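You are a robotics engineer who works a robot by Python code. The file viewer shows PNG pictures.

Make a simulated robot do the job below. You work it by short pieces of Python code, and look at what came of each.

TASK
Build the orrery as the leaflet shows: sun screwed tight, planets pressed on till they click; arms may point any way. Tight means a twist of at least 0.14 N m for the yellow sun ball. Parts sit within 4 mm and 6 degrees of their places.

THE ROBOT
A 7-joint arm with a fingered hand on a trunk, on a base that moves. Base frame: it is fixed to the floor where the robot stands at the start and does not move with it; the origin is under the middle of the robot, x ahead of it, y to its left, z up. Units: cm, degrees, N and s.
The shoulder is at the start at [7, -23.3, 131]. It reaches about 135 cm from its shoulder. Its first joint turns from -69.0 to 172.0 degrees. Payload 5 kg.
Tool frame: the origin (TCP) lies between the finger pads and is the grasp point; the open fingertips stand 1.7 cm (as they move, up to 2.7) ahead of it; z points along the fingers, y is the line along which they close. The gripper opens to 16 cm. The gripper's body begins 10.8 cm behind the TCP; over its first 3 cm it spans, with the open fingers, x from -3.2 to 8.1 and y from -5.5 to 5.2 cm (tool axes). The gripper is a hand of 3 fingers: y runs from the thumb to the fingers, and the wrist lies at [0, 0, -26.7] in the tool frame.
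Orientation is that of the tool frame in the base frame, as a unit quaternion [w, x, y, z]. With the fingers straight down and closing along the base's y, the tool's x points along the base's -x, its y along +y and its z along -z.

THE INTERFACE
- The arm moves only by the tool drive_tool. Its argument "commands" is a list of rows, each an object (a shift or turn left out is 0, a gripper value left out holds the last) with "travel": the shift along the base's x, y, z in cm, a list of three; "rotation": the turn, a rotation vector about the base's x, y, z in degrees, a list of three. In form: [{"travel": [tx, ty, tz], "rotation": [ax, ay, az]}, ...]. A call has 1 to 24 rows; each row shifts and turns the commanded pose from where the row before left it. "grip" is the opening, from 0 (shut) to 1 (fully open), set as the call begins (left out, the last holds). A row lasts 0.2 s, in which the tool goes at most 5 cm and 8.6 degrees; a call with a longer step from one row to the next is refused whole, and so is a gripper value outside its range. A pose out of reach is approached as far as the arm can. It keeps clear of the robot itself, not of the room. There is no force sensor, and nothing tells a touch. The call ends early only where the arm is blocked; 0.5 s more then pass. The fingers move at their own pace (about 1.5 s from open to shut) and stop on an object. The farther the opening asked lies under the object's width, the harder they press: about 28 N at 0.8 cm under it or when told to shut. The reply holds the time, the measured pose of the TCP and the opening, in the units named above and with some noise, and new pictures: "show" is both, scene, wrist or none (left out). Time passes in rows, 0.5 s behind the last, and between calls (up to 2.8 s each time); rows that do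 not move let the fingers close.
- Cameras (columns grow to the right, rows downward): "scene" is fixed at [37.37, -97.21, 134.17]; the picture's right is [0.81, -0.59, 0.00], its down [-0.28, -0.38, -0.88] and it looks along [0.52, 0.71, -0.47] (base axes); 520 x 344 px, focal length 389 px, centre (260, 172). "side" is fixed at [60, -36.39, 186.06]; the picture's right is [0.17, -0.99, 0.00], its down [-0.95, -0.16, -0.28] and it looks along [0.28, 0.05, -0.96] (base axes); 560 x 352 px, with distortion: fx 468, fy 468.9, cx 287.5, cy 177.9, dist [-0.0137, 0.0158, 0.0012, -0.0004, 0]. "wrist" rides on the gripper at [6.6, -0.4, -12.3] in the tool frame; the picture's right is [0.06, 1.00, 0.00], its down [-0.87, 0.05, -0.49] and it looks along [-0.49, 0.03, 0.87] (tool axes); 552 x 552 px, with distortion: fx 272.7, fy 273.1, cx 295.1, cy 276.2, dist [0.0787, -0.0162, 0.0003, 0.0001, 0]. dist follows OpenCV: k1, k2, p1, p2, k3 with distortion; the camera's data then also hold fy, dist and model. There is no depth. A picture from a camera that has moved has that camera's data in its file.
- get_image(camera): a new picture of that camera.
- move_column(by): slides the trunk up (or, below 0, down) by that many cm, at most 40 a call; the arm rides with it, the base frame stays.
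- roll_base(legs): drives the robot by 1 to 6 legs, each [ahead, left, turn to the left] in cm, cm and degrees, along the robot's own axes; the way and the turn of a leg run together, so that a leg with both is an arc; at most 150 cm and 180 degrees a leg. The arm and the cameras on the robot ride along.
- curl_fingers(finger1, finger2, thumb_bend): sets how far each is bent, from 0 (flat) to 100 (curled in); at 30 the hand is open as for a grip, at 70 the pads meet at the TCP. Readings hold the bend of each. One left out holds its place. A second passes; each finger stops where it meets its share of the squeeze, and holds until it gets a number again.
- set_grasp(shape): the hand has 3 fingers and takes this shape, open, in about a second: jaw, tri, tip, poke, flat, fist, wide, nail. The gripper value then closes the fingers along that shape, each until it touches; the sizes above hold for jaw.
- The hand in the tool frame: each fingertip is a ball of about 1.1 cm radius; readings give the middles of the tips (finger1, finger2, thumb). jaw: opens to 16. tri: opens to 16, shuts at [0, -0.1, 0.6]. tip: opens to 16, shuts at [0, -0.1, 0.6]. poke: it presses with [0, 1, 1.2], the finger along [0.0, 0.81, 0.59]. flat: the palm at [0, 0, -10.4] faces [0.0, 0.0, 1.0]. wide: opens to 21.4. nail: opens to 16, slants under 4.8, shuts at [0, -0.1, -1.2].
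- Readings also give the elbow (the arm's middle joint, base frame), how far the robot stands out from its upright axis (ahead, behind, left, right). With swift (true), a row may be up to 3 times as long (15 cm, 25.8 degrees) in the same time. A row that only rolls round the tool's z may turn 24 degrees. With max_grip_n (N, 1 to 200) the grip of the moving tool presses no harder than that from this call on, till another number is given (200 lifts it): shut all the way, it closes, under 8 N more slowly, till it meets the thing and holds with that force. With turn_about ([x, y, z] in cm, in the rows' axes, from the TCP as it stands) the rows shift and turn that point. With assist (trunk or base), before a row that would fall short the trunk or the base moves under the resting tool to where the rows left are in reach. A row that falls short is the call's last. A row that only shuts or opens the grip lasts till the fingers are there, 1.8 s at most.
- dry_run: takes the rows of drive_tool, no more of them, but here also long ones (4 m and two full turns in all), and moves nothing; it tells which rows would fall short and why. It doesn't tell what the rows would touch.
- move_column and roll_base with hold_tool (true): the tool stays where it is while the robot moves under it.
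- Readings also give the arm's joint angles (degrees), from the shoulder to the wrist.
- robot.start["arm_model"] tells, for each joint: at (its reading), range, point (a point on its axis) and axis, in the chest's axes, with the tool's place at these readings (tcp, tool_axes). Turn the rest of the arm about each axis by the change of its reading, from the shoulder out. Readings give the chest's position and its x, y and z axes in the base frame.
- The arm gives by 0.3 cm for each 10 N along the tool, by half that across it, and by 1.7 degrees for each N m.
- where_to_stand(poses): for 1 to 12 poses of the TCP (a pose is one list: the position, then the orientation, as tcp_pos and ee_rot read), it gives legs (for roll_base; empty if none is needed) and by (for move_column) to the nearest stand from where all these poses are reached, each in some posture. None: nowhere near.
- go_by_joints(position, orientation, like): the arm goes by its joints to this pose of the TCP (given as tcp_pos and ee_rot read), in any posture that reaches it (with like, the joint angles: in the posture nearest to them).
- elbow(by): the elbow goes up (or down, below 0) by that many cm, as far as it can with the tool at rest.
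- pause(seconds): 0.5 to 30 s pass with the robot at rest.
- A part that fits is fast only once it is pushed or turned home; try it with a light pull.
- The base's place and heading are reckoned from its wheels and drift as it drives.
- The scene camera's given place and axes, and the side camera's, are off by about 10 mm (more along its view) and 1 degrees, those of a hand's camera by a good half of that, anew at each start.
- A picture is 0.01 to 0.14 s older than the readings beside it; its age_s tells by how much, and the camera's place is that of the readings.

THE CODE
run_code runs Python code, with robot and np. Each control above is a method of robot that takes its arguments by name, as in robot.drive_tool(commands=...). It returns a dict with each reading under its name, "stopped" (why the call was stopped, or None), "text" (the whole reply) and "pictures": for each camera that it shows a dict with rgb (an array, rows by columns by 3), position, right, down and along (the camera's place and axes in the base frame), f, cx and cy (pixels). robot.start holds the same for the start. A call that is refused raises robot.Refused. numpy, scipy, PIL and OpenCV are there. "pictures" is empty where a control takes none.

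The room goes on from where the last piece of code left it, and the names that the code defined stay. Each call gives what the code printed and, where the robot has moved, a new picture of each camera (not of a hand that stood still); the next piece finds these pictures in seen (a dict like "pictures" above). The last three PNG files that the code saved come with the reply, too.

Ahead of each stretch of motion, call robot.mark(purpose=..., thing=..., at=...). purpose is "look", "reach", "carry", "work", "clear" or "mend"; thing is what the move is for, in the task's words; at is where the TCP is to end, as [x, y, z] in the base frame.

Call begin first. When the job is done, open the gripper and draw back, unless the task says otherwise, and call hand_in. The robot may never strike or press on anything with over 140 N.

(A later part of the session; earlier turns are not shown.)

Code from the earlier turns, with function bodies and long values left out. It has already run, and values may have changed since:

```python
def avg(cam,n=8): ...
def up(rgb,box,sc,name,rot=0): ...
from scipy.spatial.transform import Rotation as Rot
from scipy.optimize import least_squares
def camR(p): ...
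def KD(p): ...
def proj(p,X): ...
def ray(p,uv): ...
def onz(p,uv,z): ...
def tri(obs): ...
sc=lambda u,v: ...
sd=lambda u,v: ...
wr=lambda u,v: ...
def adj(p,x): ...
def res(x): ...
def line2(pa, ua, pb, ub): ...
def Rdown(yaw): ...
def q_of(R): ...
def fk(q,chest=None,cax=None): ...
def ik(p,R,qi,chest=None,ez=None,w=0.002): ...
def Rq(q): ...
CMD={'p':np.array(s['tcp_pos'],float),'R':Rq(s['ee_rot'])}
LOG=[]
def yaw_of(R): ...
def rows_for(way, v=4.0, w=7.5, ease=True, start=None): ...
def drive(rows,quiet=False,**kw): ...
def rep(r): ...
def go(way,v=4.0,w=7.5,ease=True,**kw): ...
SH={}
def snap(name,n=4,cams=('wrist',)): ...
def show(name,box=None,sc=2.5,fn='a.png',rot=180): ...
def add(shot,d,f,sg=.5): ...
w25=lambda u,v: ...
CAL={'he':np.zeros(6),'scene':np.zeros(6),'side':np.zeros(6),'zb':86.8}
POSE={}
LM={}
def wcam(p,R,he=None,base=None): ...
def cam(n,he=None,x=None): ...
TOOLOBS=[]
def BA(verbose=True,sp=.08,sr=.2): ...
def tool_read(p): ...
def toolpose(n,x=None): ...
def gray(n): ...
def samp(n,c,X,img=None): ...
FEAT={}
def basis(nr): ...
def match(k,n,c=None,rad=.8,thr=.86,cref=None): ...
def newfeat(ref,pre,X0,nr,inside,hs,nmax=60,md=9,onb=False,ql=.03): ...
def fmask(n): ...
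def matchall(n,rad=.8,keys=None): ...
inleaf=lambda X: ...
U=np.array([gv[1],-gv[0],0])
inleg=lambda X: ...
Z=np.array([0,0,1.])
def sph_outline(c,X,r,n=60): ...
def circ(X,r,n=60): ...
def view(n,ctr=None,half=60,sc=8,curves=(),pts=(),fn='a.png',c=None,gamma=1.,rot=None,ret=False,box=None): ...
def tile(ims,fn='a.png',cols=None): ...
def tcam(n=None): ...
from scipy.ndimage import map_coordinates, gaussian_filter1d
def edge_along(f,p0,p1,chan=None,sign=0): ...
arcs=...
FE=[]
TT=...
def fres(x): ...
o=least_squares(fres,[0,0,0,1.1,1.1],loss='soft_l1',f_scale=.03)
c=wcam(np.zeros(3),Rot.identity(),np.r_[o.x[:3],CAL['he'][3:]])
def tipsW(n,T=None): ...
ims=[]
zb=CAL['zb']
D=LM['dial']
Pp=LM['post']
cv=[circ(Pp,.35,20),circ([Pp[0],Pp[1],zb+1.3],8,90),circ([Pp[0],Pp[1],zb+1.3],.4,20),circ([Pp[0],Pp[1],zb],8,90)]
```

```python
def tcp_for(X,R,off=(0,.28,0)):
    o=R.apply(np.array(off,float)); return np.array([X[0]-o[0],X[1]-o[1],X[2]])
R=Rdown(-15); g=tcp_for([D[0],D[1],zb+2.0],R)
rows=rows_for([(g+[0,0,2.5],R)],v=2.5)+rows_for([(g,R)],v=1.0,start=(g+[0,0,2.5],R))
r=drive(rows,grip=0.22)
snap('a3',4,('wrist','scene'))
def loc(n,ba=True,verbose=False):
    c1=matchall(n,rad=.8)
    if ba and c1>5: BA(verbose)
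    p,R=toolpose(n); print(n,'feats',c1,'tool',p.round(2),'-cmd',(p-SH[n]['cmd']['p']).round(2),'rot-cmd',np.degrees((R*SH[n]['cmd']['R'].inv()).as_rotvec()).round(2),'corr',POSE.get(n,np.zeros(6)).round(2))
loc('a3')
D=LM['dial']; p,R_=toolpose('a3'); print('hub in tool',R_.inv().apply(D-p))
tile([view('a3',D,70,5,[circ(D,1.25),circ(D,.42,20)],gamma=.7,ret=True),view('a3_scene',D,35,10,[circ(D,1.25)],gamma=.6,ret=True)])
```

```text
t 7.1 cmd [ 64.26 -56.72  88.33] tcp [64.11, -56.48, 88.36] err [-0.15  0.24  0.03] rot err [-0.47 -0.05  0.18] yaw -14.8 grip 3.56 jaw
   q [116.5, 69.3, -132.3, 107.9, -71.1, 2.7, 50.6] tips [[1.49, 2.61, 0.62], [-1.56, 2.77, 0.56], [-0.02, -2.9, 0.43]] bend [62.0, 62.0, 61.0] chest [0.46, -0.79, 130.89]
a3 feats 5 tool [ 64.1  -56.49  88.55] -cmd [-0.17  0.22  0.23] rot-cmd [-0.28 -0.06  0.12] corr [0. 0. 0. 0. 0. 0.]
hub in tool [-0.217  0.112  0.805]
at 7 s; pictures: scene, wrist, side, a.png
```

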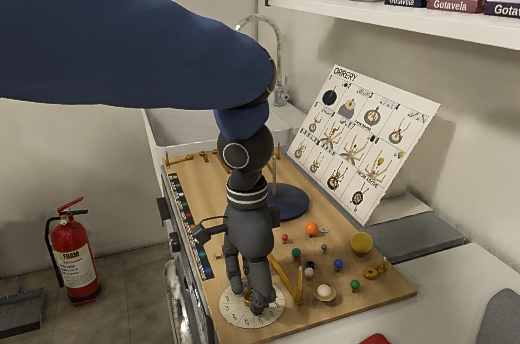

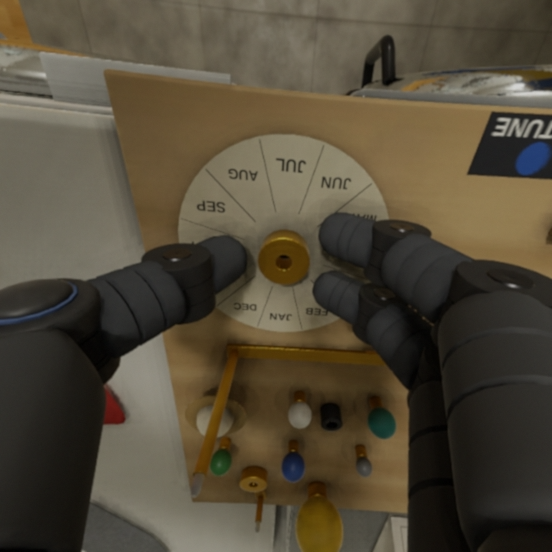

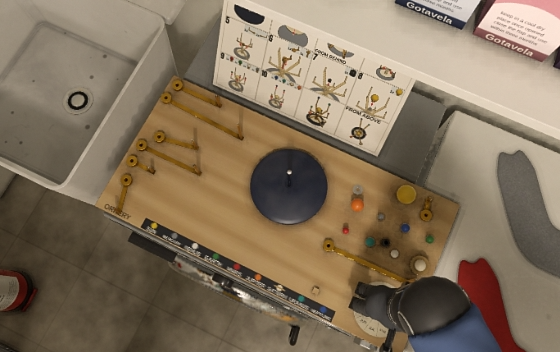

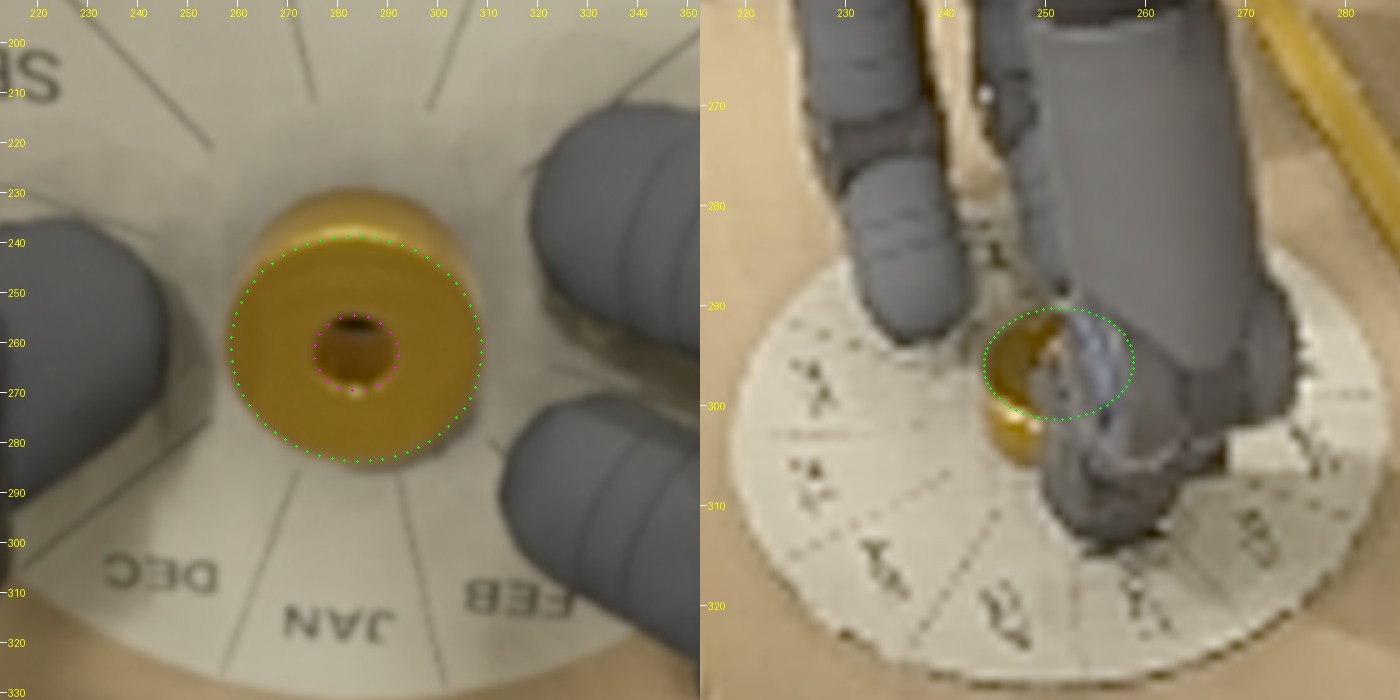

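```python
def nudge(d,rot=(0,0,0),n=1,**kw): return drive([{'travel':[float(x)/n for x in d],'rotation':[float(x)/n for x in rot]}]*n,**kw)
nudge([0.17,-0.2,-0.25],quiet=True)
r=nudge([0,0,0],grip=0,max_grip_n=14)
snap('a4',4,('wrist','scene')); loc('a4')
p,R_=toolpose('a4'); print('hub in tool',R_.inv().apply(D-p))
tile([view('a4',D,70,5,[circ(D,1.28),circ(D,.42,20)],gamma=.7,ret=True),view('a4_scene',D,35,10,[circ(D,1.25)],gamma=.6,ret=True)])
```

```text
t 8.5 cmd [ 64.43 -56.92  88.08] tcp [64.31, -56.73, 88.38] err [-0.12  0.19  0.3 ] rot err [-0.47 -0.05  0.18] yaw -14.8 grip 2.13 jaw
   q [114.8, 69.6, -130.2, 107.3, -71.8, 2.3, 50.0] tips [[1.44, 2.14, 0.55], [-1.49, 2.03, 0.57], [0.06, -2.25, 0.49]] bend [65.0, 65.0, 65.0] chest [0.44, -0.79, 130.92]
a4 feats 5 tool [ 64.22 -56.77  88.34] -cmd [-0.21  0.14  0.26] rot-cmd [-0.42 -0.13  0.13] corr [0. 0. 0. 0. 0. 0.]
hub in tool [-0.024  0.348  0.585]
at 8 s; pictures: scene, wrist, side, a.png
```

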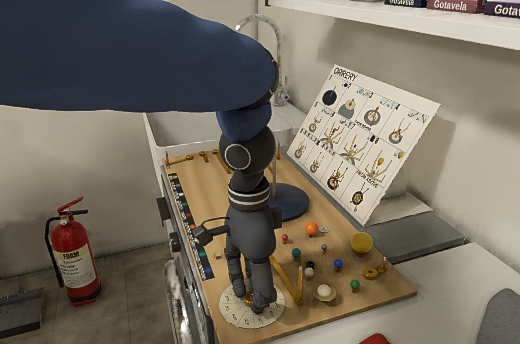

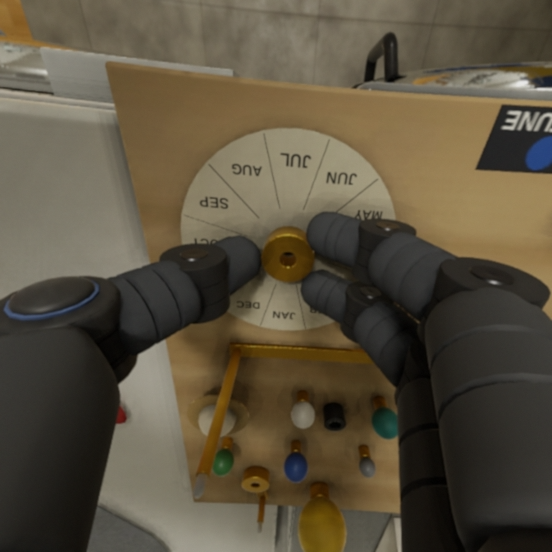

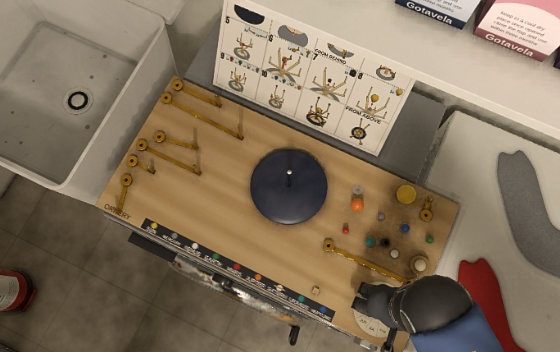

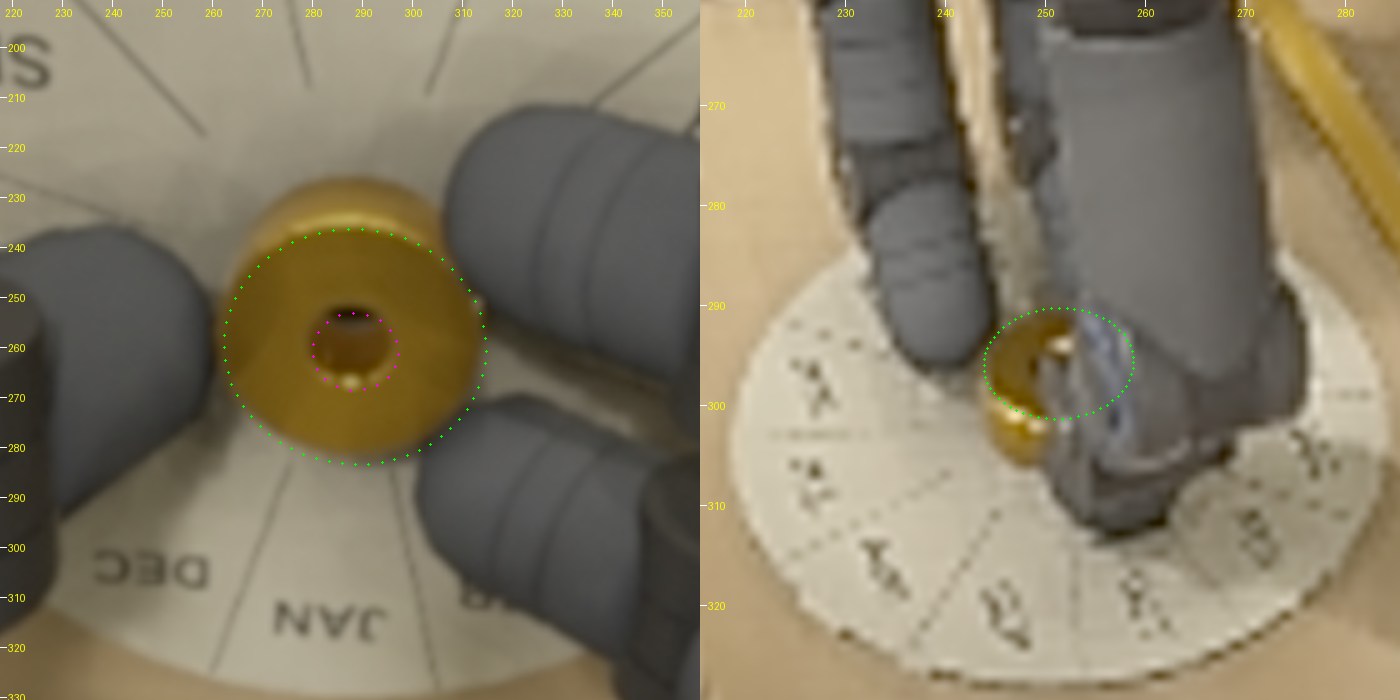

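```python
Pp=LM['post'].copy()
robot.mark(purpose='carry',thing='calendar dial',at=[float(Pp[0]),float(Pp[1]),89.7])
R=Rdown(-15); g=tcp_for([Pp[0],Pp[1],101.6],R)
r=go([(CMD['p']+[0,0,3],R),(CMD['p']+[2.5,4,8],R),(g-8*U,R)],v=3.5)
snap('b1',4,('wrist','scene')); loc('b1')
view('b1',box=(0,0,552,552),sc=2.5,pts=[Pp],gamma=.8)
```

```text
t 11.2 cmd [ 78.78 -31.68 101.6 ] tcp [78.58, -31.67, 101.8] err [-0.2   0.01  0.2 ] rot err [-0.36 -0.07  0.18] yaw -14.8 grip 0.0 jaw
   q [114.6, 43.0, -119.0, 100.5, -75.7, 14.7, 69.6] tips [[1.5, 0.45, 0.57], [-1.52, 0.67, 0.51], [-0.05, -0.51, 0.27]] bend [72.0, 72.0, 71.0] chest [0.68, -0.61, 130.96]
b1 feats 33 tool [ 78.62 -31.71 101.83] -cmd [-0.16 -0.03  0.23] rot-cmd [-0.45  0.03  0.14] corr [-0.09 -0.01 -0.03 -0.03  0.09  0.15]
at 11 s; pictures: scene, wrist, side, a.png
```

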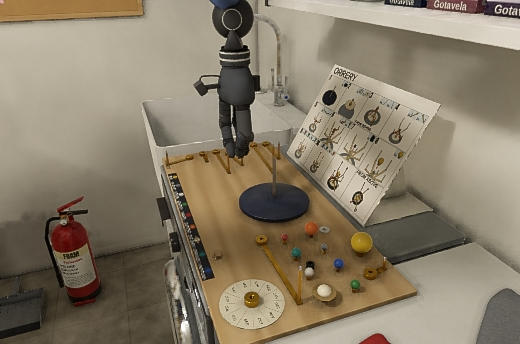

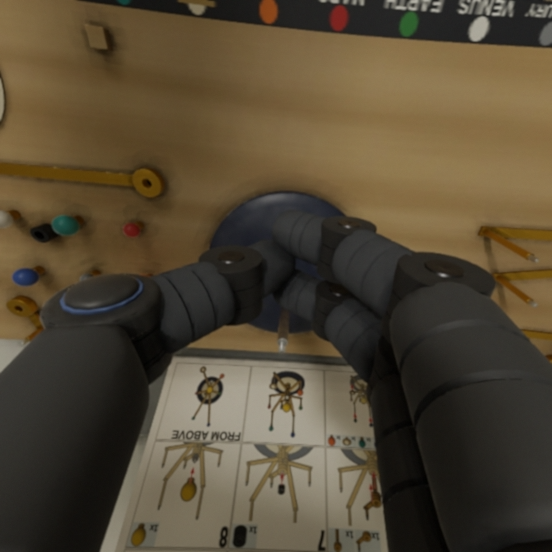

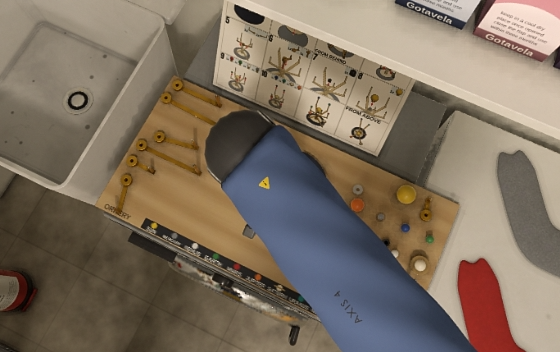

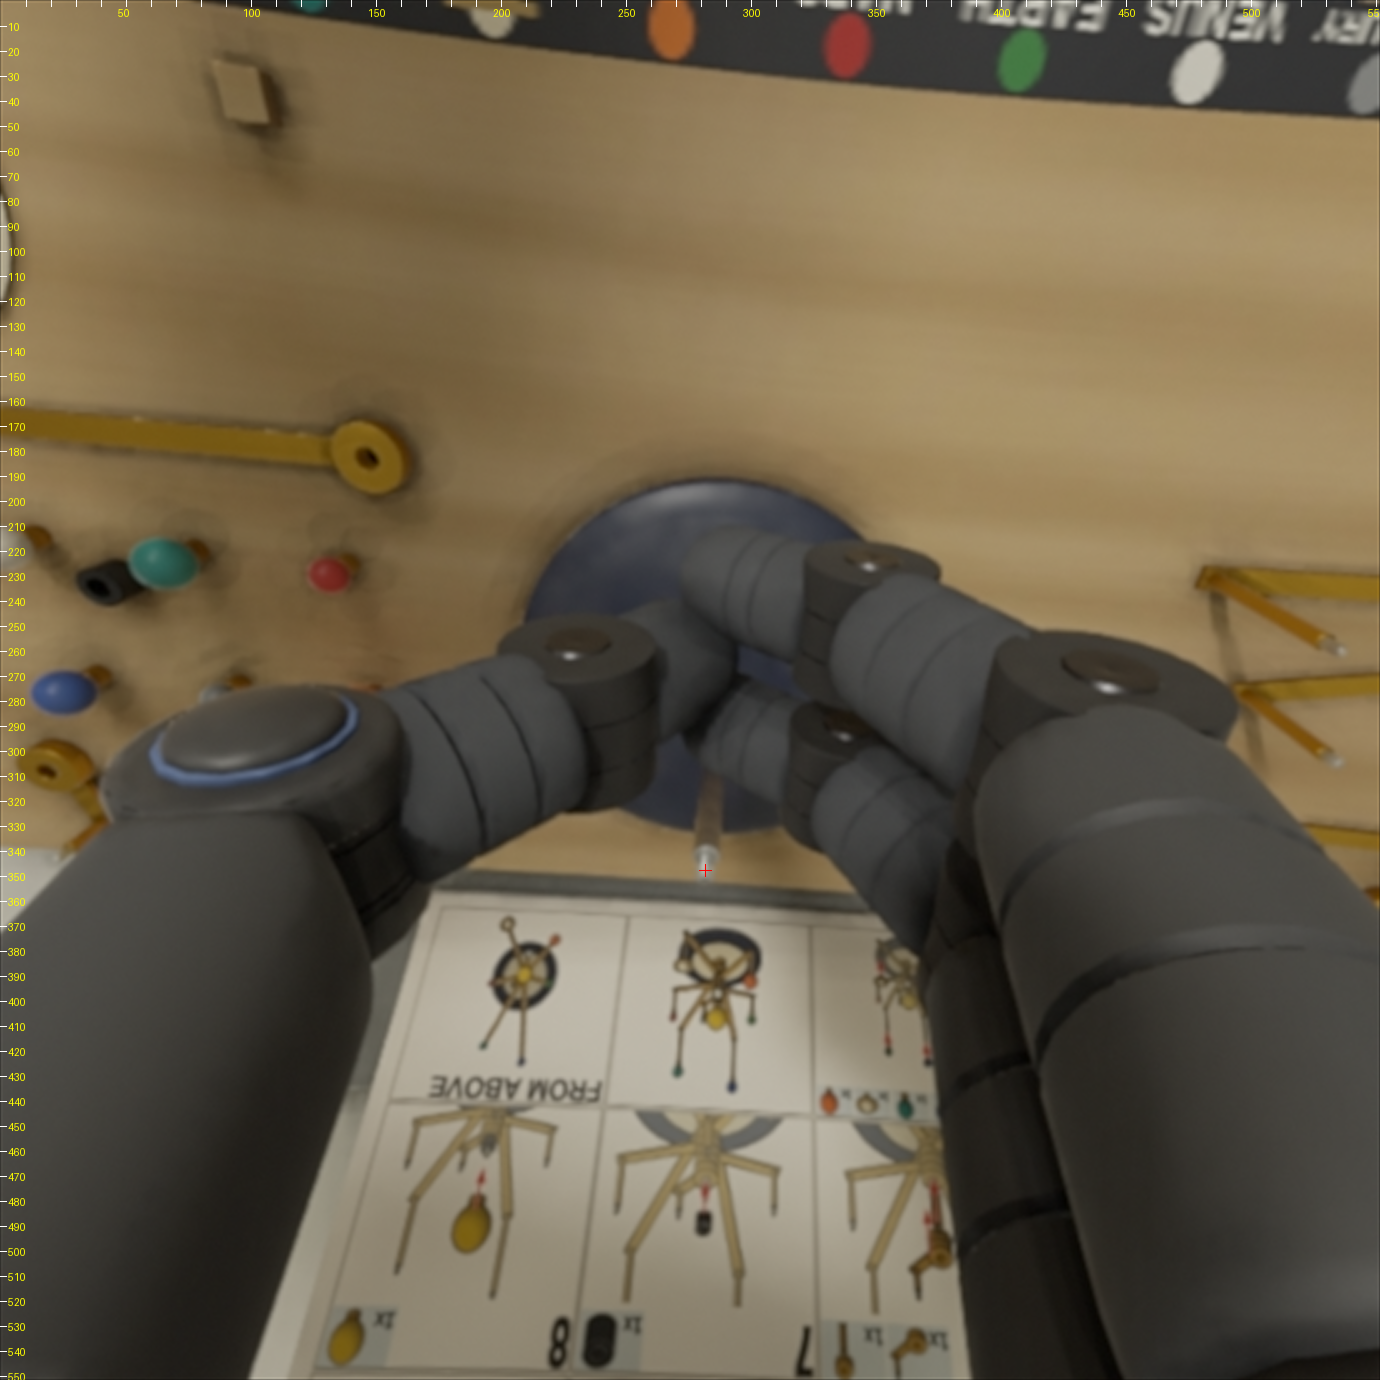

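```python
snap('b1',4,('side',))
c=tcam(); T=np.array(SH['a4']['r']['fingertips'])
cv=[circ(D,1.28),circ([D[0],D[1],zb+.2],5.5,90)]
tile([view('a4',(288,258),58,12,[sph_outline(c,t,r_) for t,r_ in zip(T,(1.0,1.0,1.15))],c=c,gamma=.6,ret=True)],'a.png')
tile([view('start_scene',D,35,10,cv,ret=True),view('b1_scene',D,35,10,cv,ret=True),view('b1_scene',(240,145),22,16,gamma=.5,ret=True),view('a3_scene',(245,295),22,16,gamma=.5,ret=True)],'b.png',2)
for l in LOG[-4:]: print(l[1]['text'])
```

```text
t: 7.1
tcp_pos: [64.11, -56.48, 88.36]
ee_rot: [0.001, 0.129, 0.992, -0.004]
grip_width: 3.56
shape: jaw
bend: [62.0, 62.0, 61.0]
fingertips: [[1.49, 2.61, 0.62], [-1.56, 2.77, 0.56], [-0.02, -2.9, 0.43]]
joint angles: [116.5, 69.3, -132.3, 107.9, -71.1, 2.7, 50.6]
elbow: [28.12, -74.78, 138.51]
joints allow a turn about the tool's z of: [120.0, -220.0]
trunk travel left (down, up): [-70.0, 24.0]
robot x, y, heading: [-0.15, -0.13, -0.2]
stands out: [70.6, 28.0, 28.0, 85.1]
chest position: [0.46, -0.79, 130.89]
chest axes: [[1.0, 0.0, -0.0034], [0.0, 1.0, 0.0059], [0.0034, -0.0059, 1.0]]
t: 7.6
tcp_pos: [64.24, -56.75, 88.16]
ee_rot: [0.0, 0.128, 0.992, -0.003]
grip_width: 3.68
shape: jaw
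bend: [61.0, 61.0, 61.0]
fingertips: [[1.58, 2.84, 0.63], [-1.48, 2.88, 0.61], [0.07, -2.96, 0.53]]
joint angles: [114.8, 69.8, -130.1, 107.4, -71.9, 2.4, 49.9]
elbow: [28.19, -75.22, 138.06]
joints allow a turn about the tool's z of: [120.0, -220.0]
trunk travel left (down, up): [-70.0, 24.0]
robot x, y, heading: [-0.15, -0.13, -0.2]
stands out: [70.7, 28.0, 28.0, 85.2]
chest position: [0.46, -0.8, 130.92]
chest axes: [[1.0, 0.0001, -0.0034], [-0.0001, 1.0, 0.0059], [0.0034, -0.0059, 1.0]]
t: 8.5
tcp_pos: [64.31, -56.73, 88.38]
ee_rot: [0.001, 0.129, 0.992, -0.004]
grip_width: 2.13
shape: jaw
bend: [65.0, 65.0, 65.0]
fingertips: [[1.44, 2.14, 0.55], [-1.49, 2.03, 0.57], [0.06, -2.25, 0.49]]
joint angles: [114.8, 69.6, -130.2, 107.3, -71.8, 2.3, 50.0]
elbow: [28.09, -75.26, 138.18]
joints allow a turn about the tool's z of: [120.0, -220.0]
trunk travel left (down, up): [-70.0, 24.0]
robot x, y, heading: [-0.15, -0.13, -0.2]
stands out: [70.8, 28.0, 28.0, 85.2]
chest position: [0.44, -0.79, 130.92]
chest axes: [[1.0, -0.0001, -0.0032], [0.0001, 1.0, 0.0058], [0.0032, -0.0058, 1.0]]
t: 11.2
tcp_pos: [78.58, -31.67, 101.8]
ee_rot: [0.001, 0.129, 0.992, -0.003]
grip_width: 0.0
shape: jaw
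bend: [72.0, 72.0, 71.0]
fingertips: [[1.5, 0.45, 0.57], [-1.52, 0.67, 0.51], [-0.05, -0.51, 0.27]]
joint angles: [114.6, 43.0, -119.0, 100.5, -75.7, 14.7, 69.6]
elbow: [47.25, -59.07, 147.55]
joints allow a turn about the tool's z of: [100.0, -240.0]
trunk travel left (down, up): [-70.0, 24.0]
robot x, y, heading: [-0.15, -0.13, -0.2]
stands out: [84.6, 28.0, 28.0, 69.7]
chest position: [0.68, -0.61, 130.96]
chest axes: [[1.0, -0.0001, -0.0047], [0.0002, 1.0, 0.0042], [0.0047, -0.0042, 1.0]]
at 11 s; pictures: a.png, b.png
```

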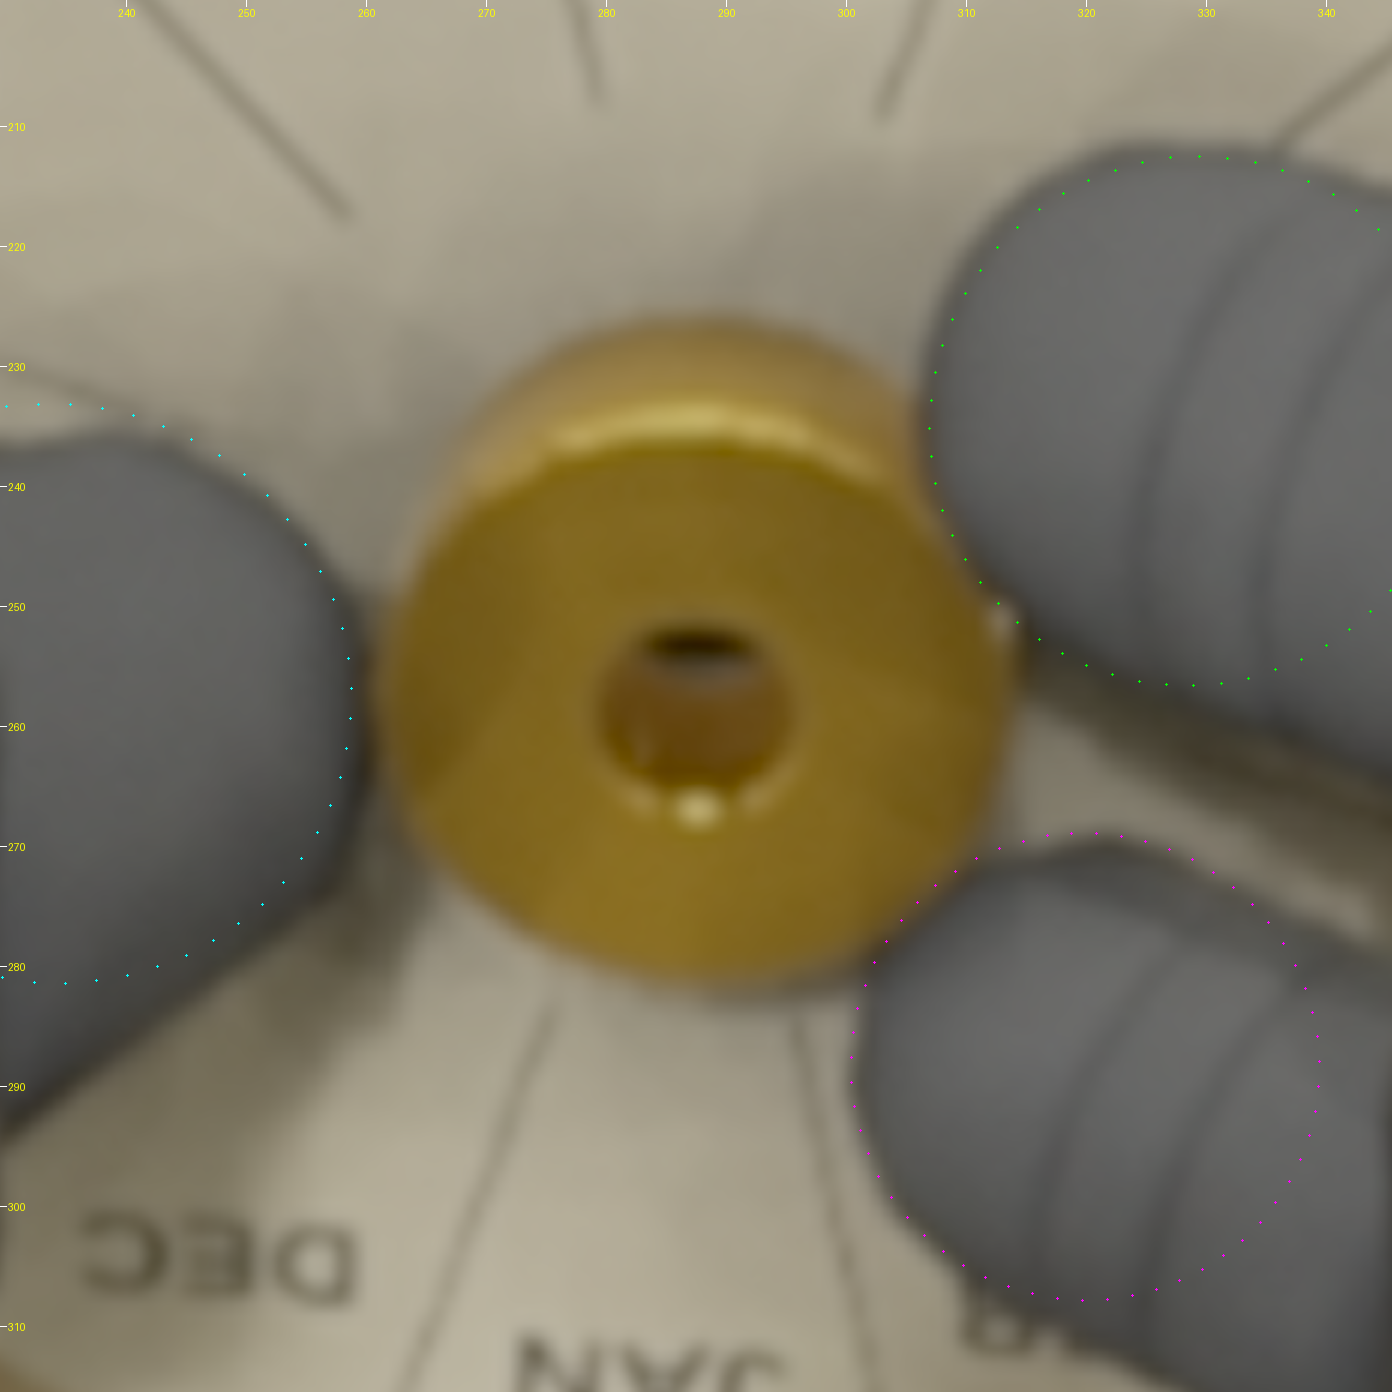

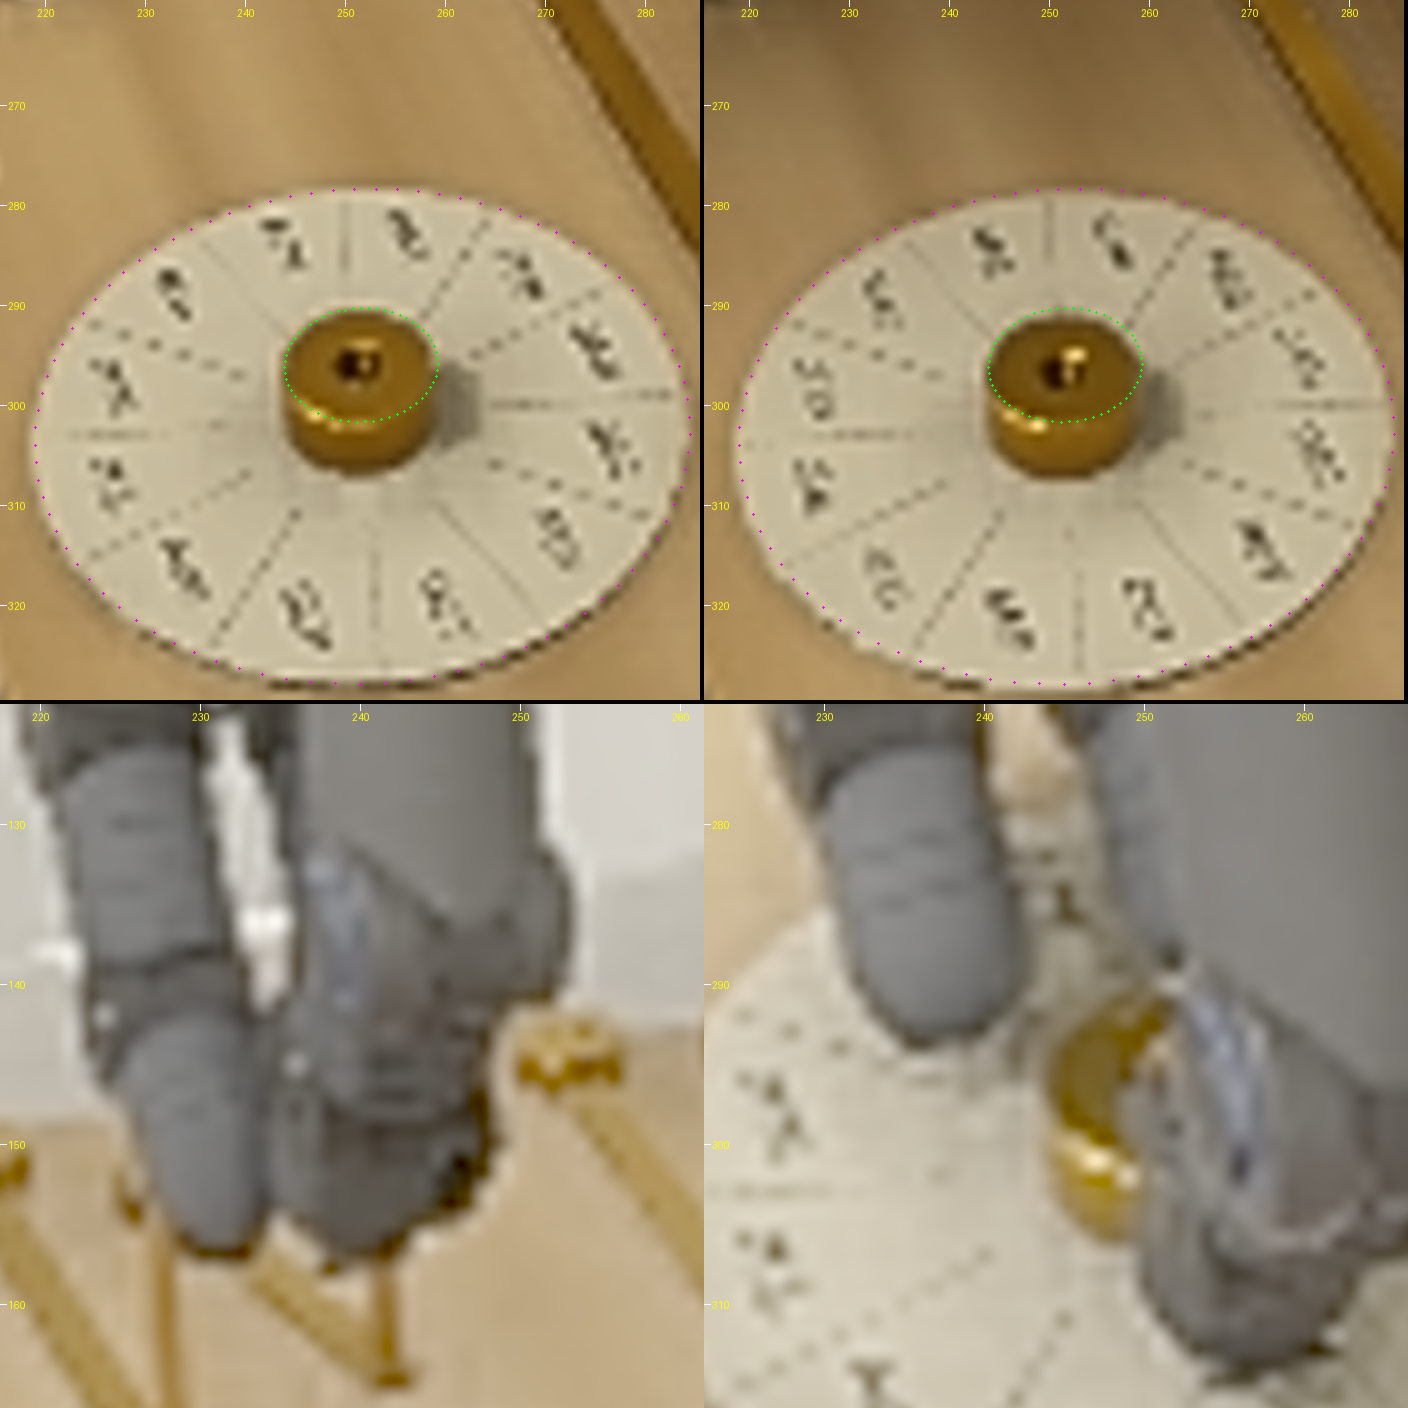

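```python
for k in [k for k in FEAT if k[0]=='d']:
    FEAT.pop(k)
Pp=LM['post']
tile([view('b1',Pp-[0,0,1],25,14,[circ(Pp,.3,20),circ(Pp-[0,0,1],.38,20),circ(Pp-[0,0,3],.38,20)],ret=True),view('b1_scene',Pp-[0,0,2],14,25,[circ(Pp,.3,20),circ(Pp-[0,0,1],.38,20),circ(Pp-[0,0,3],.38,20)],ret=True)],'a.png')
up(SH['b1']['rgb'],(120,355,400,552),5,'b.png',180)
view('b1',LM['hA'],35,14,[circ(LM['hA'],1.3),circ(LM['hA'],.42,20),circ([*LM['hA'][:2],zb],1.3)],fn='c.png',gamma=.7)
```

```text
at 11 s; pictures: a.png, b.png, c.png
```

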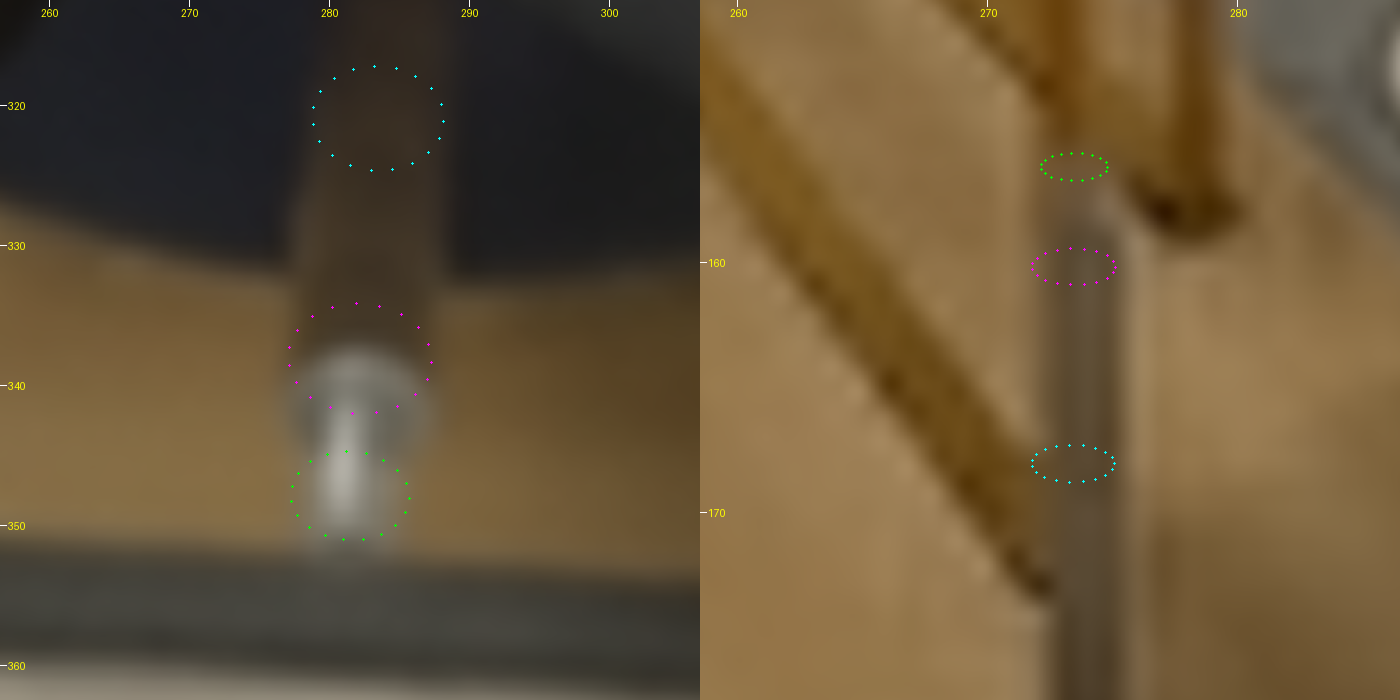

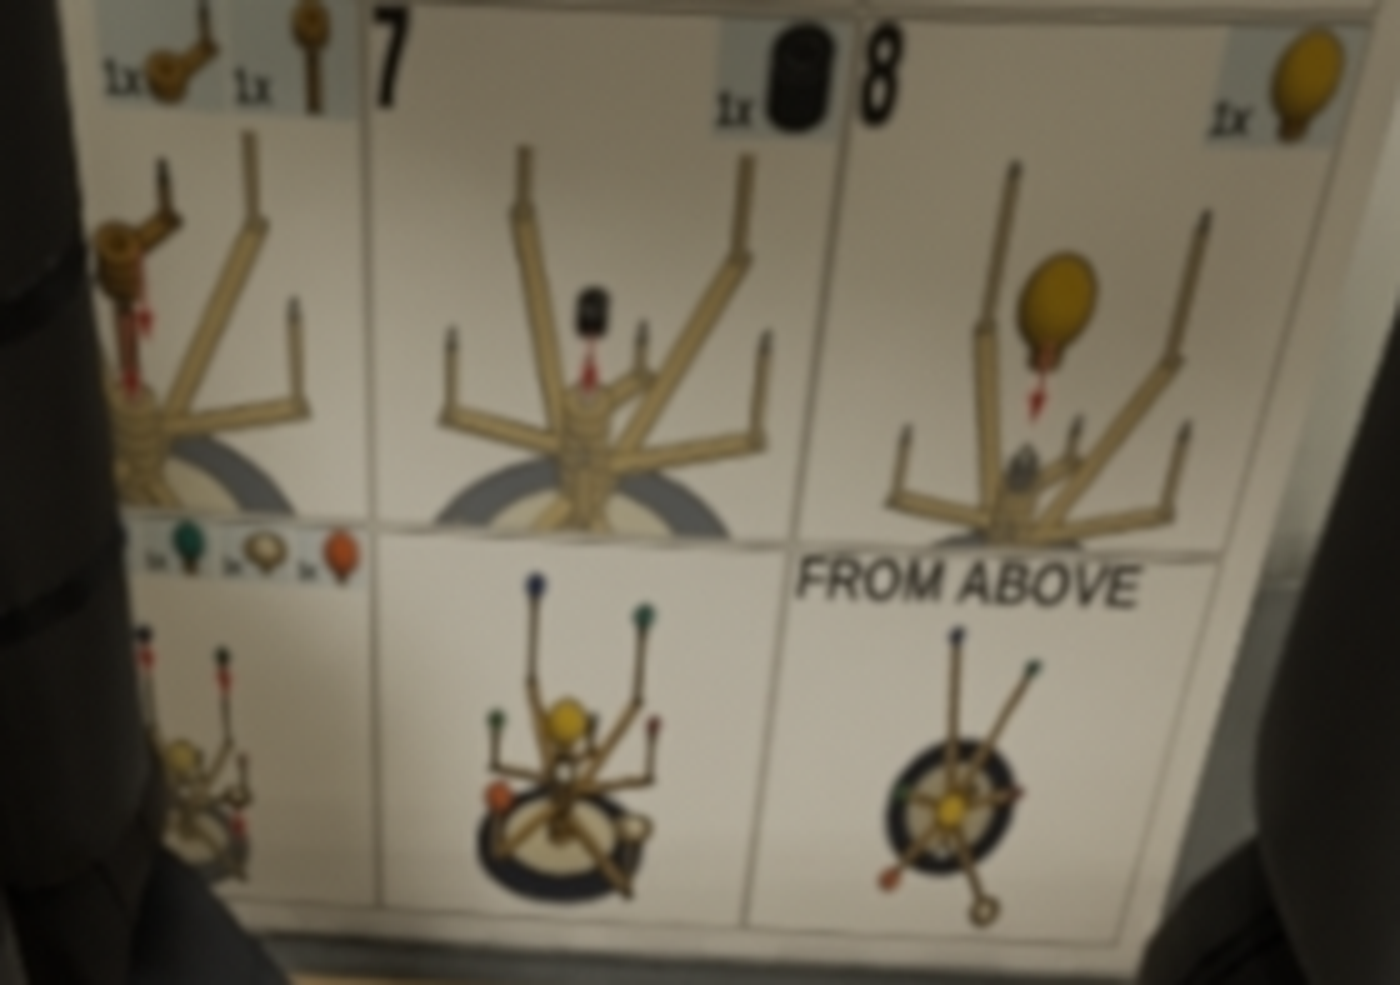

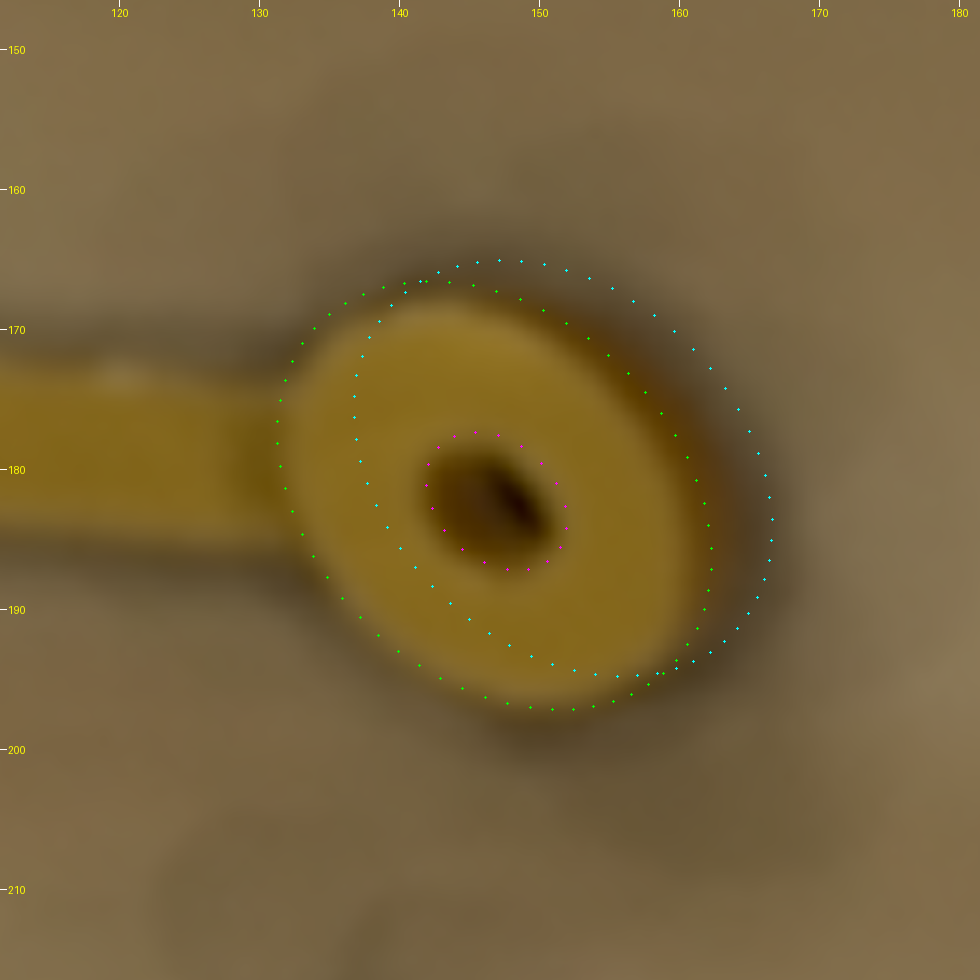

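```python
def rodmid(n,X,zs,r=.39,c=None,w=3.):
    c=c or cam(n); out=[]
    for z in zs:
        Y=np.array([X[0],X[1],z]); v=Y-c['position']; e=np.cross(v,Z); e/=np.linalg.norm(e); es=[]
        for sg in(-1,1):
            m=proj(c,Y+sg*r*e)[0]; d=m-proj(c,Y)[0]; L=np.linalg.norm(d); d/=L; k=min(w,L*.9)
            q=edge_along(SH[n]['f32'],m-d*k,m+d*w)
            if q and q[1]>2: es.append(q[0])
        if len(es)==2:
            o=[]
            for q in es:
                d=ray(c,q)[0]; P_=c['position']+d*(v[:2]@v[:2])/(d[:2]@v[:2]); o.append((P_-Y)@e)
            out.append((np.mean(o),(o[1]-o[0])/2))
    return e,np.array(out)
A=[];b=[]
for n,zs in(('a1',np.arange(93,98,.3)),('b1',np.arange(95,98,.2)),('start_scene',np.arange(88.5,97,.4)),('b1_scene',np.arange(88.5,97,.4)),('start',np.arange(92,96,.3))):
    e,o=rodmid(n,Pp,zs)
    if len(o): print(n,e.round(2),len(o),np.median(o,0),o.std(0))
def fitcirc(ns,X,r,w=3,angs=None,zfree=False,rfree=True,minc=4,c=None,sign=0,chan=None):
    X=np.array(X,float); E=[]
    for n in ns:
        c_=c or cam(n); P_=[]
        an=np.radians(np.arange(0,360,6) if angs is None else angs)
        for a in an:
            d=np.array([np.cos(a),np.sin(a),0]); m=proj(c_,X+r*d)[0]; t=proj(c_,X+r*d+.01*np.cross(Z,d))[0]-m; nn=np.array([t[1],-t[0]]); nn/=np.linalg.norm(nn)
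            if nn@(m-proj(c_,X)[0])<0: nn=-nn
            q=edge_along(SH[n]['f32'],m-nn*w,m+nn*w,chan,sign)
            if q and q[1]>minc: P_.append(q[0])
        if P_: E.append((c_,np.array(P_)))
    def f(x):
        z=x[3] if zfree else X[2]; rr=x[2] if rfree else r
        return np.concatenate([np.linalg.norm(onz(c_,P_,z)[:,:2]-x[:2],axis=1)-rr for c_,P_ in E])
    o=least_squares(f,[X[0],X[1],r,X[2]],loss='cauchy',f_scale=.03)
    return np.array([o.x[0],o.x[1],o.x[3]]),o.x[2],np.median(np.abs(o.fun)),len(o.fun)
for n in('a1','start_side','start_scene'): print(n,fitcirc([n],[Pp[0],Pp[1],zb+.8],8.3,4))
print(fitcirc(['b1_scene'],[D[0],D[1],zb+.2],5.5,2),fitcirc(['start_scene'],[D[0],D[1],zb+.2],5.5,2),fitcirc(['a2','a1'],[D[0],D[1],zb+.2],5.5,3,zfree=True))
```

```text
a1 [-0.05 -1.    0.  ] 16 [-0.013  0.361] [0.036 0.054]
b1 [-0.28 -0.96  0.  ] 15 [-0.004  0.406] [0.016 0.053]
start_scene [ 0.79 -0.61  0.  ] 22 [0.088 0.432] [0.116 0.124]
b1_scene [ 0.79 -0.61  0.  ] 22 [0.077 0.423] [0.134 0.126]
start [-0.72 -0.69  0.  ] 13 [-0.07   0.387] [0.03  0.059]
a1 (array([ 86.81 , -33.704,  87.126]), np.float64(8.517116686263728), np.float64(0.02429973706601629), 60)
start_side (array([ 86.441, -33.69 ,  87.126]), np.float64(8.714835259273), np.float64(0.1265468223984927), 60)
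start_scene (array([ 86.624, -33.791,  87.126]), np.float64(8.96743726059146), np.float64(0.1854942617598141), 60)
(array([ 64.227, -56.482,  86.526]), np.float64(5.496280874080024), np.float64(0.020727063370229448), 60) (array([ 64.297, -56.405,  86.526]), np.float64(5.491418446230078), np.float64(0.02279861235648184), 59) (array([ 64.276, -56.453,  86.587]), np.float64(5.480122887802054), np.float64(0.006316442353109242), 120)
at 11 s; pictures: none, as the robot has not moved
```

```python
POST=np.array([86.63,-33.66]); D=np.array([64.22,-56.53,zb+1.42])
robot.mark(purpose='mend',thing='calendar dial',at=[64.2,-56.8,88.2])
R=Rdown(-15); g=tcp_for([D[0],D[1],88.13],R)-np.array([-.19,.17,.25])
rows=rows_for([(g+[1.5,2.5,8],R),(g+[0,0,2.5],R)],v=4)+rows_for([(g,R)],v=1.0,start=(g+[0,0,2.5],R))
r=drive(rows,grip=0.22)
snap('a5',4)
r=nudge([0,0,0],n=4,grip=0,max_grip_n=14)
snap('a6',4,('wrist','scene'))
for n in('a5','a6'):
    p,R_=toolpose(n); print(n,p,'hub in tool',R_.inv().apply(D-p))
tile([view(n,(288,258),58,6,[circ(D,1.28)],gamma=.7,ret=True) for n in('a5','a6')])
```

```text
t 14.1 cmd [ 64.34 -56.97  87.88] tcp [64.28, -56.93, 88.29] err [-0.06  0.04  0.41] rot err [-0.36 -0.07  0.18] yaw -14.8 grip 3.48 jaw
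   q [114.3, 70.1, -129.2, 107.4, -72.3, 2.2, 49.7] tips [[1.55, 2.7, 0.62], [-1.5, 2.68, 0.64], [0.02, -3.03, 0.46]] bend [62.0, 62.0, 61.0] chest [0.37, -0.72, 130.76]
t 15.4 cmd [ 64.34 -56.97  87.88] tcp [64.29, -56.88, 88.28] err [-0.05  0.09  0.4 ] rot err [-0.34  0.04  0.18] yaw -14.8 grip 2.03 jaw
   q [114.2, 70.1, -129.2, 107.3, -72.3, 2.3, 49.7] tips [[1.52, 1.91, 0.63], [-1.52, 2.02, 0.57], [0.01, -2.18, 0.5]] bend [66.0, 65.0, 65.0] chest [0.32, -0.69, 130.74]
a5 [ 64.227 -56.849  88.3  ] hub in tool [0.089 0.31  0.552]
a6 [ 64.239 -56.803  88.286] hub in tool [0.09  0.263 0.538]
at 15 s; pictures: scene, wrist, side, a.png
```

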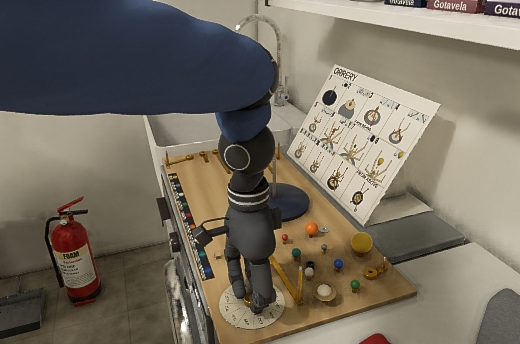

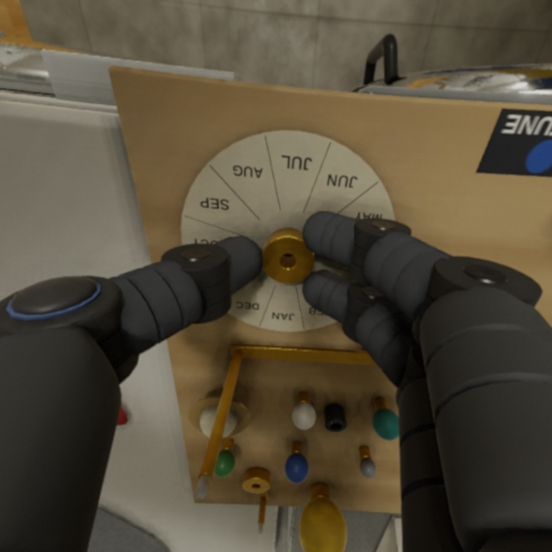

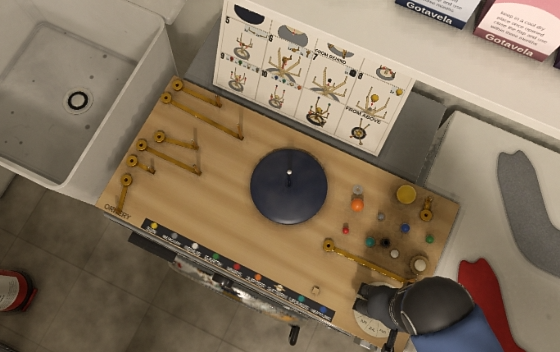

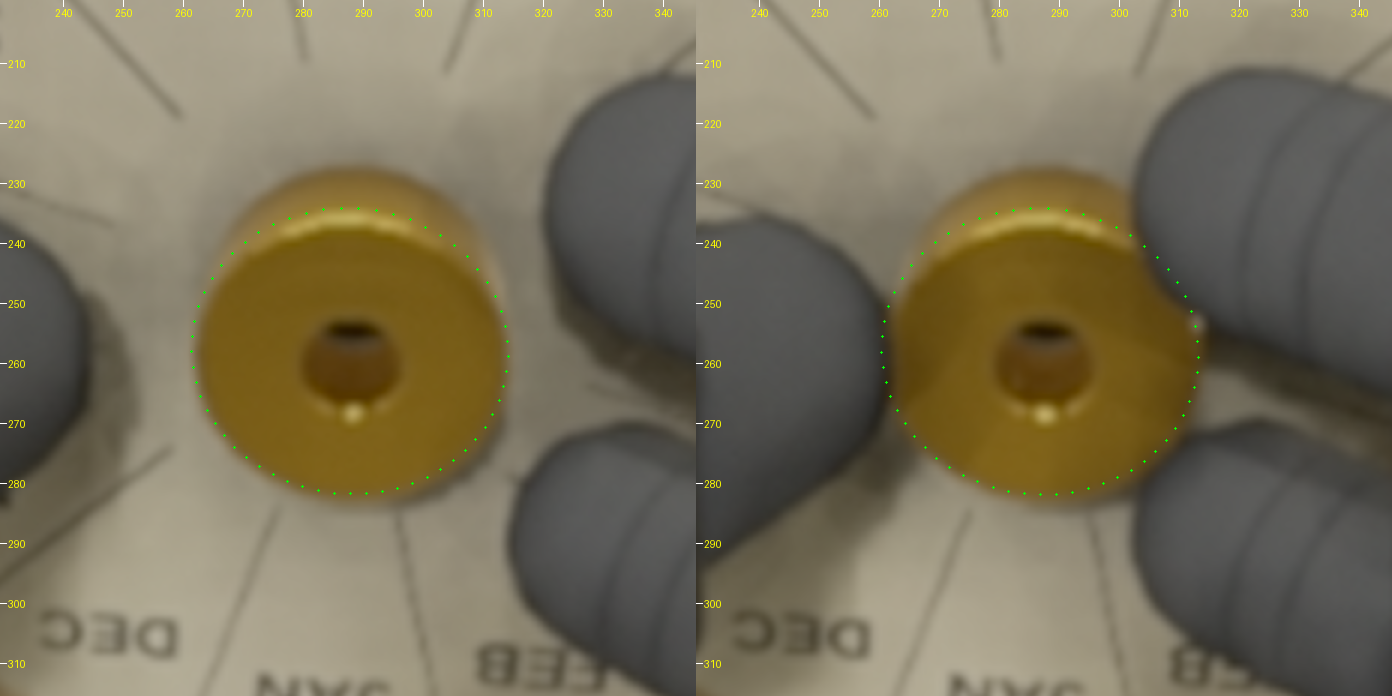

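```python
r=drive([{'travel':[0,0,z]} for z in(.3,.4,.6,.8)])
snap('a7',4,('wrist','scene'))
tile([view(n,(288,258),58,6,gamma=.7,ret=True) for n in('a6','a7')])
```

```text
t 16.7 cmd [ 64.34 -56.97  89.98] tcp [64.24, -56.92, 90.08] err [-0.1   0.05  0.1 ] rot err [-0.36 -0.07  0.18] yaw -14.8 grip 1.93 jaw
   q [115.3, 70.4, -128.5, 107.7, -73.9, 2.7, 49.8] tips [[1.54, 1.89, 0.42], [-1.52, 1.77, 0.57], [0.03, -1.84, 0.43]] bend [67.0, 66.0, 65.0] chest [0.45, -0.82, 131.25]
at 17 s; pictures: scene, wrist, side, a.png
```

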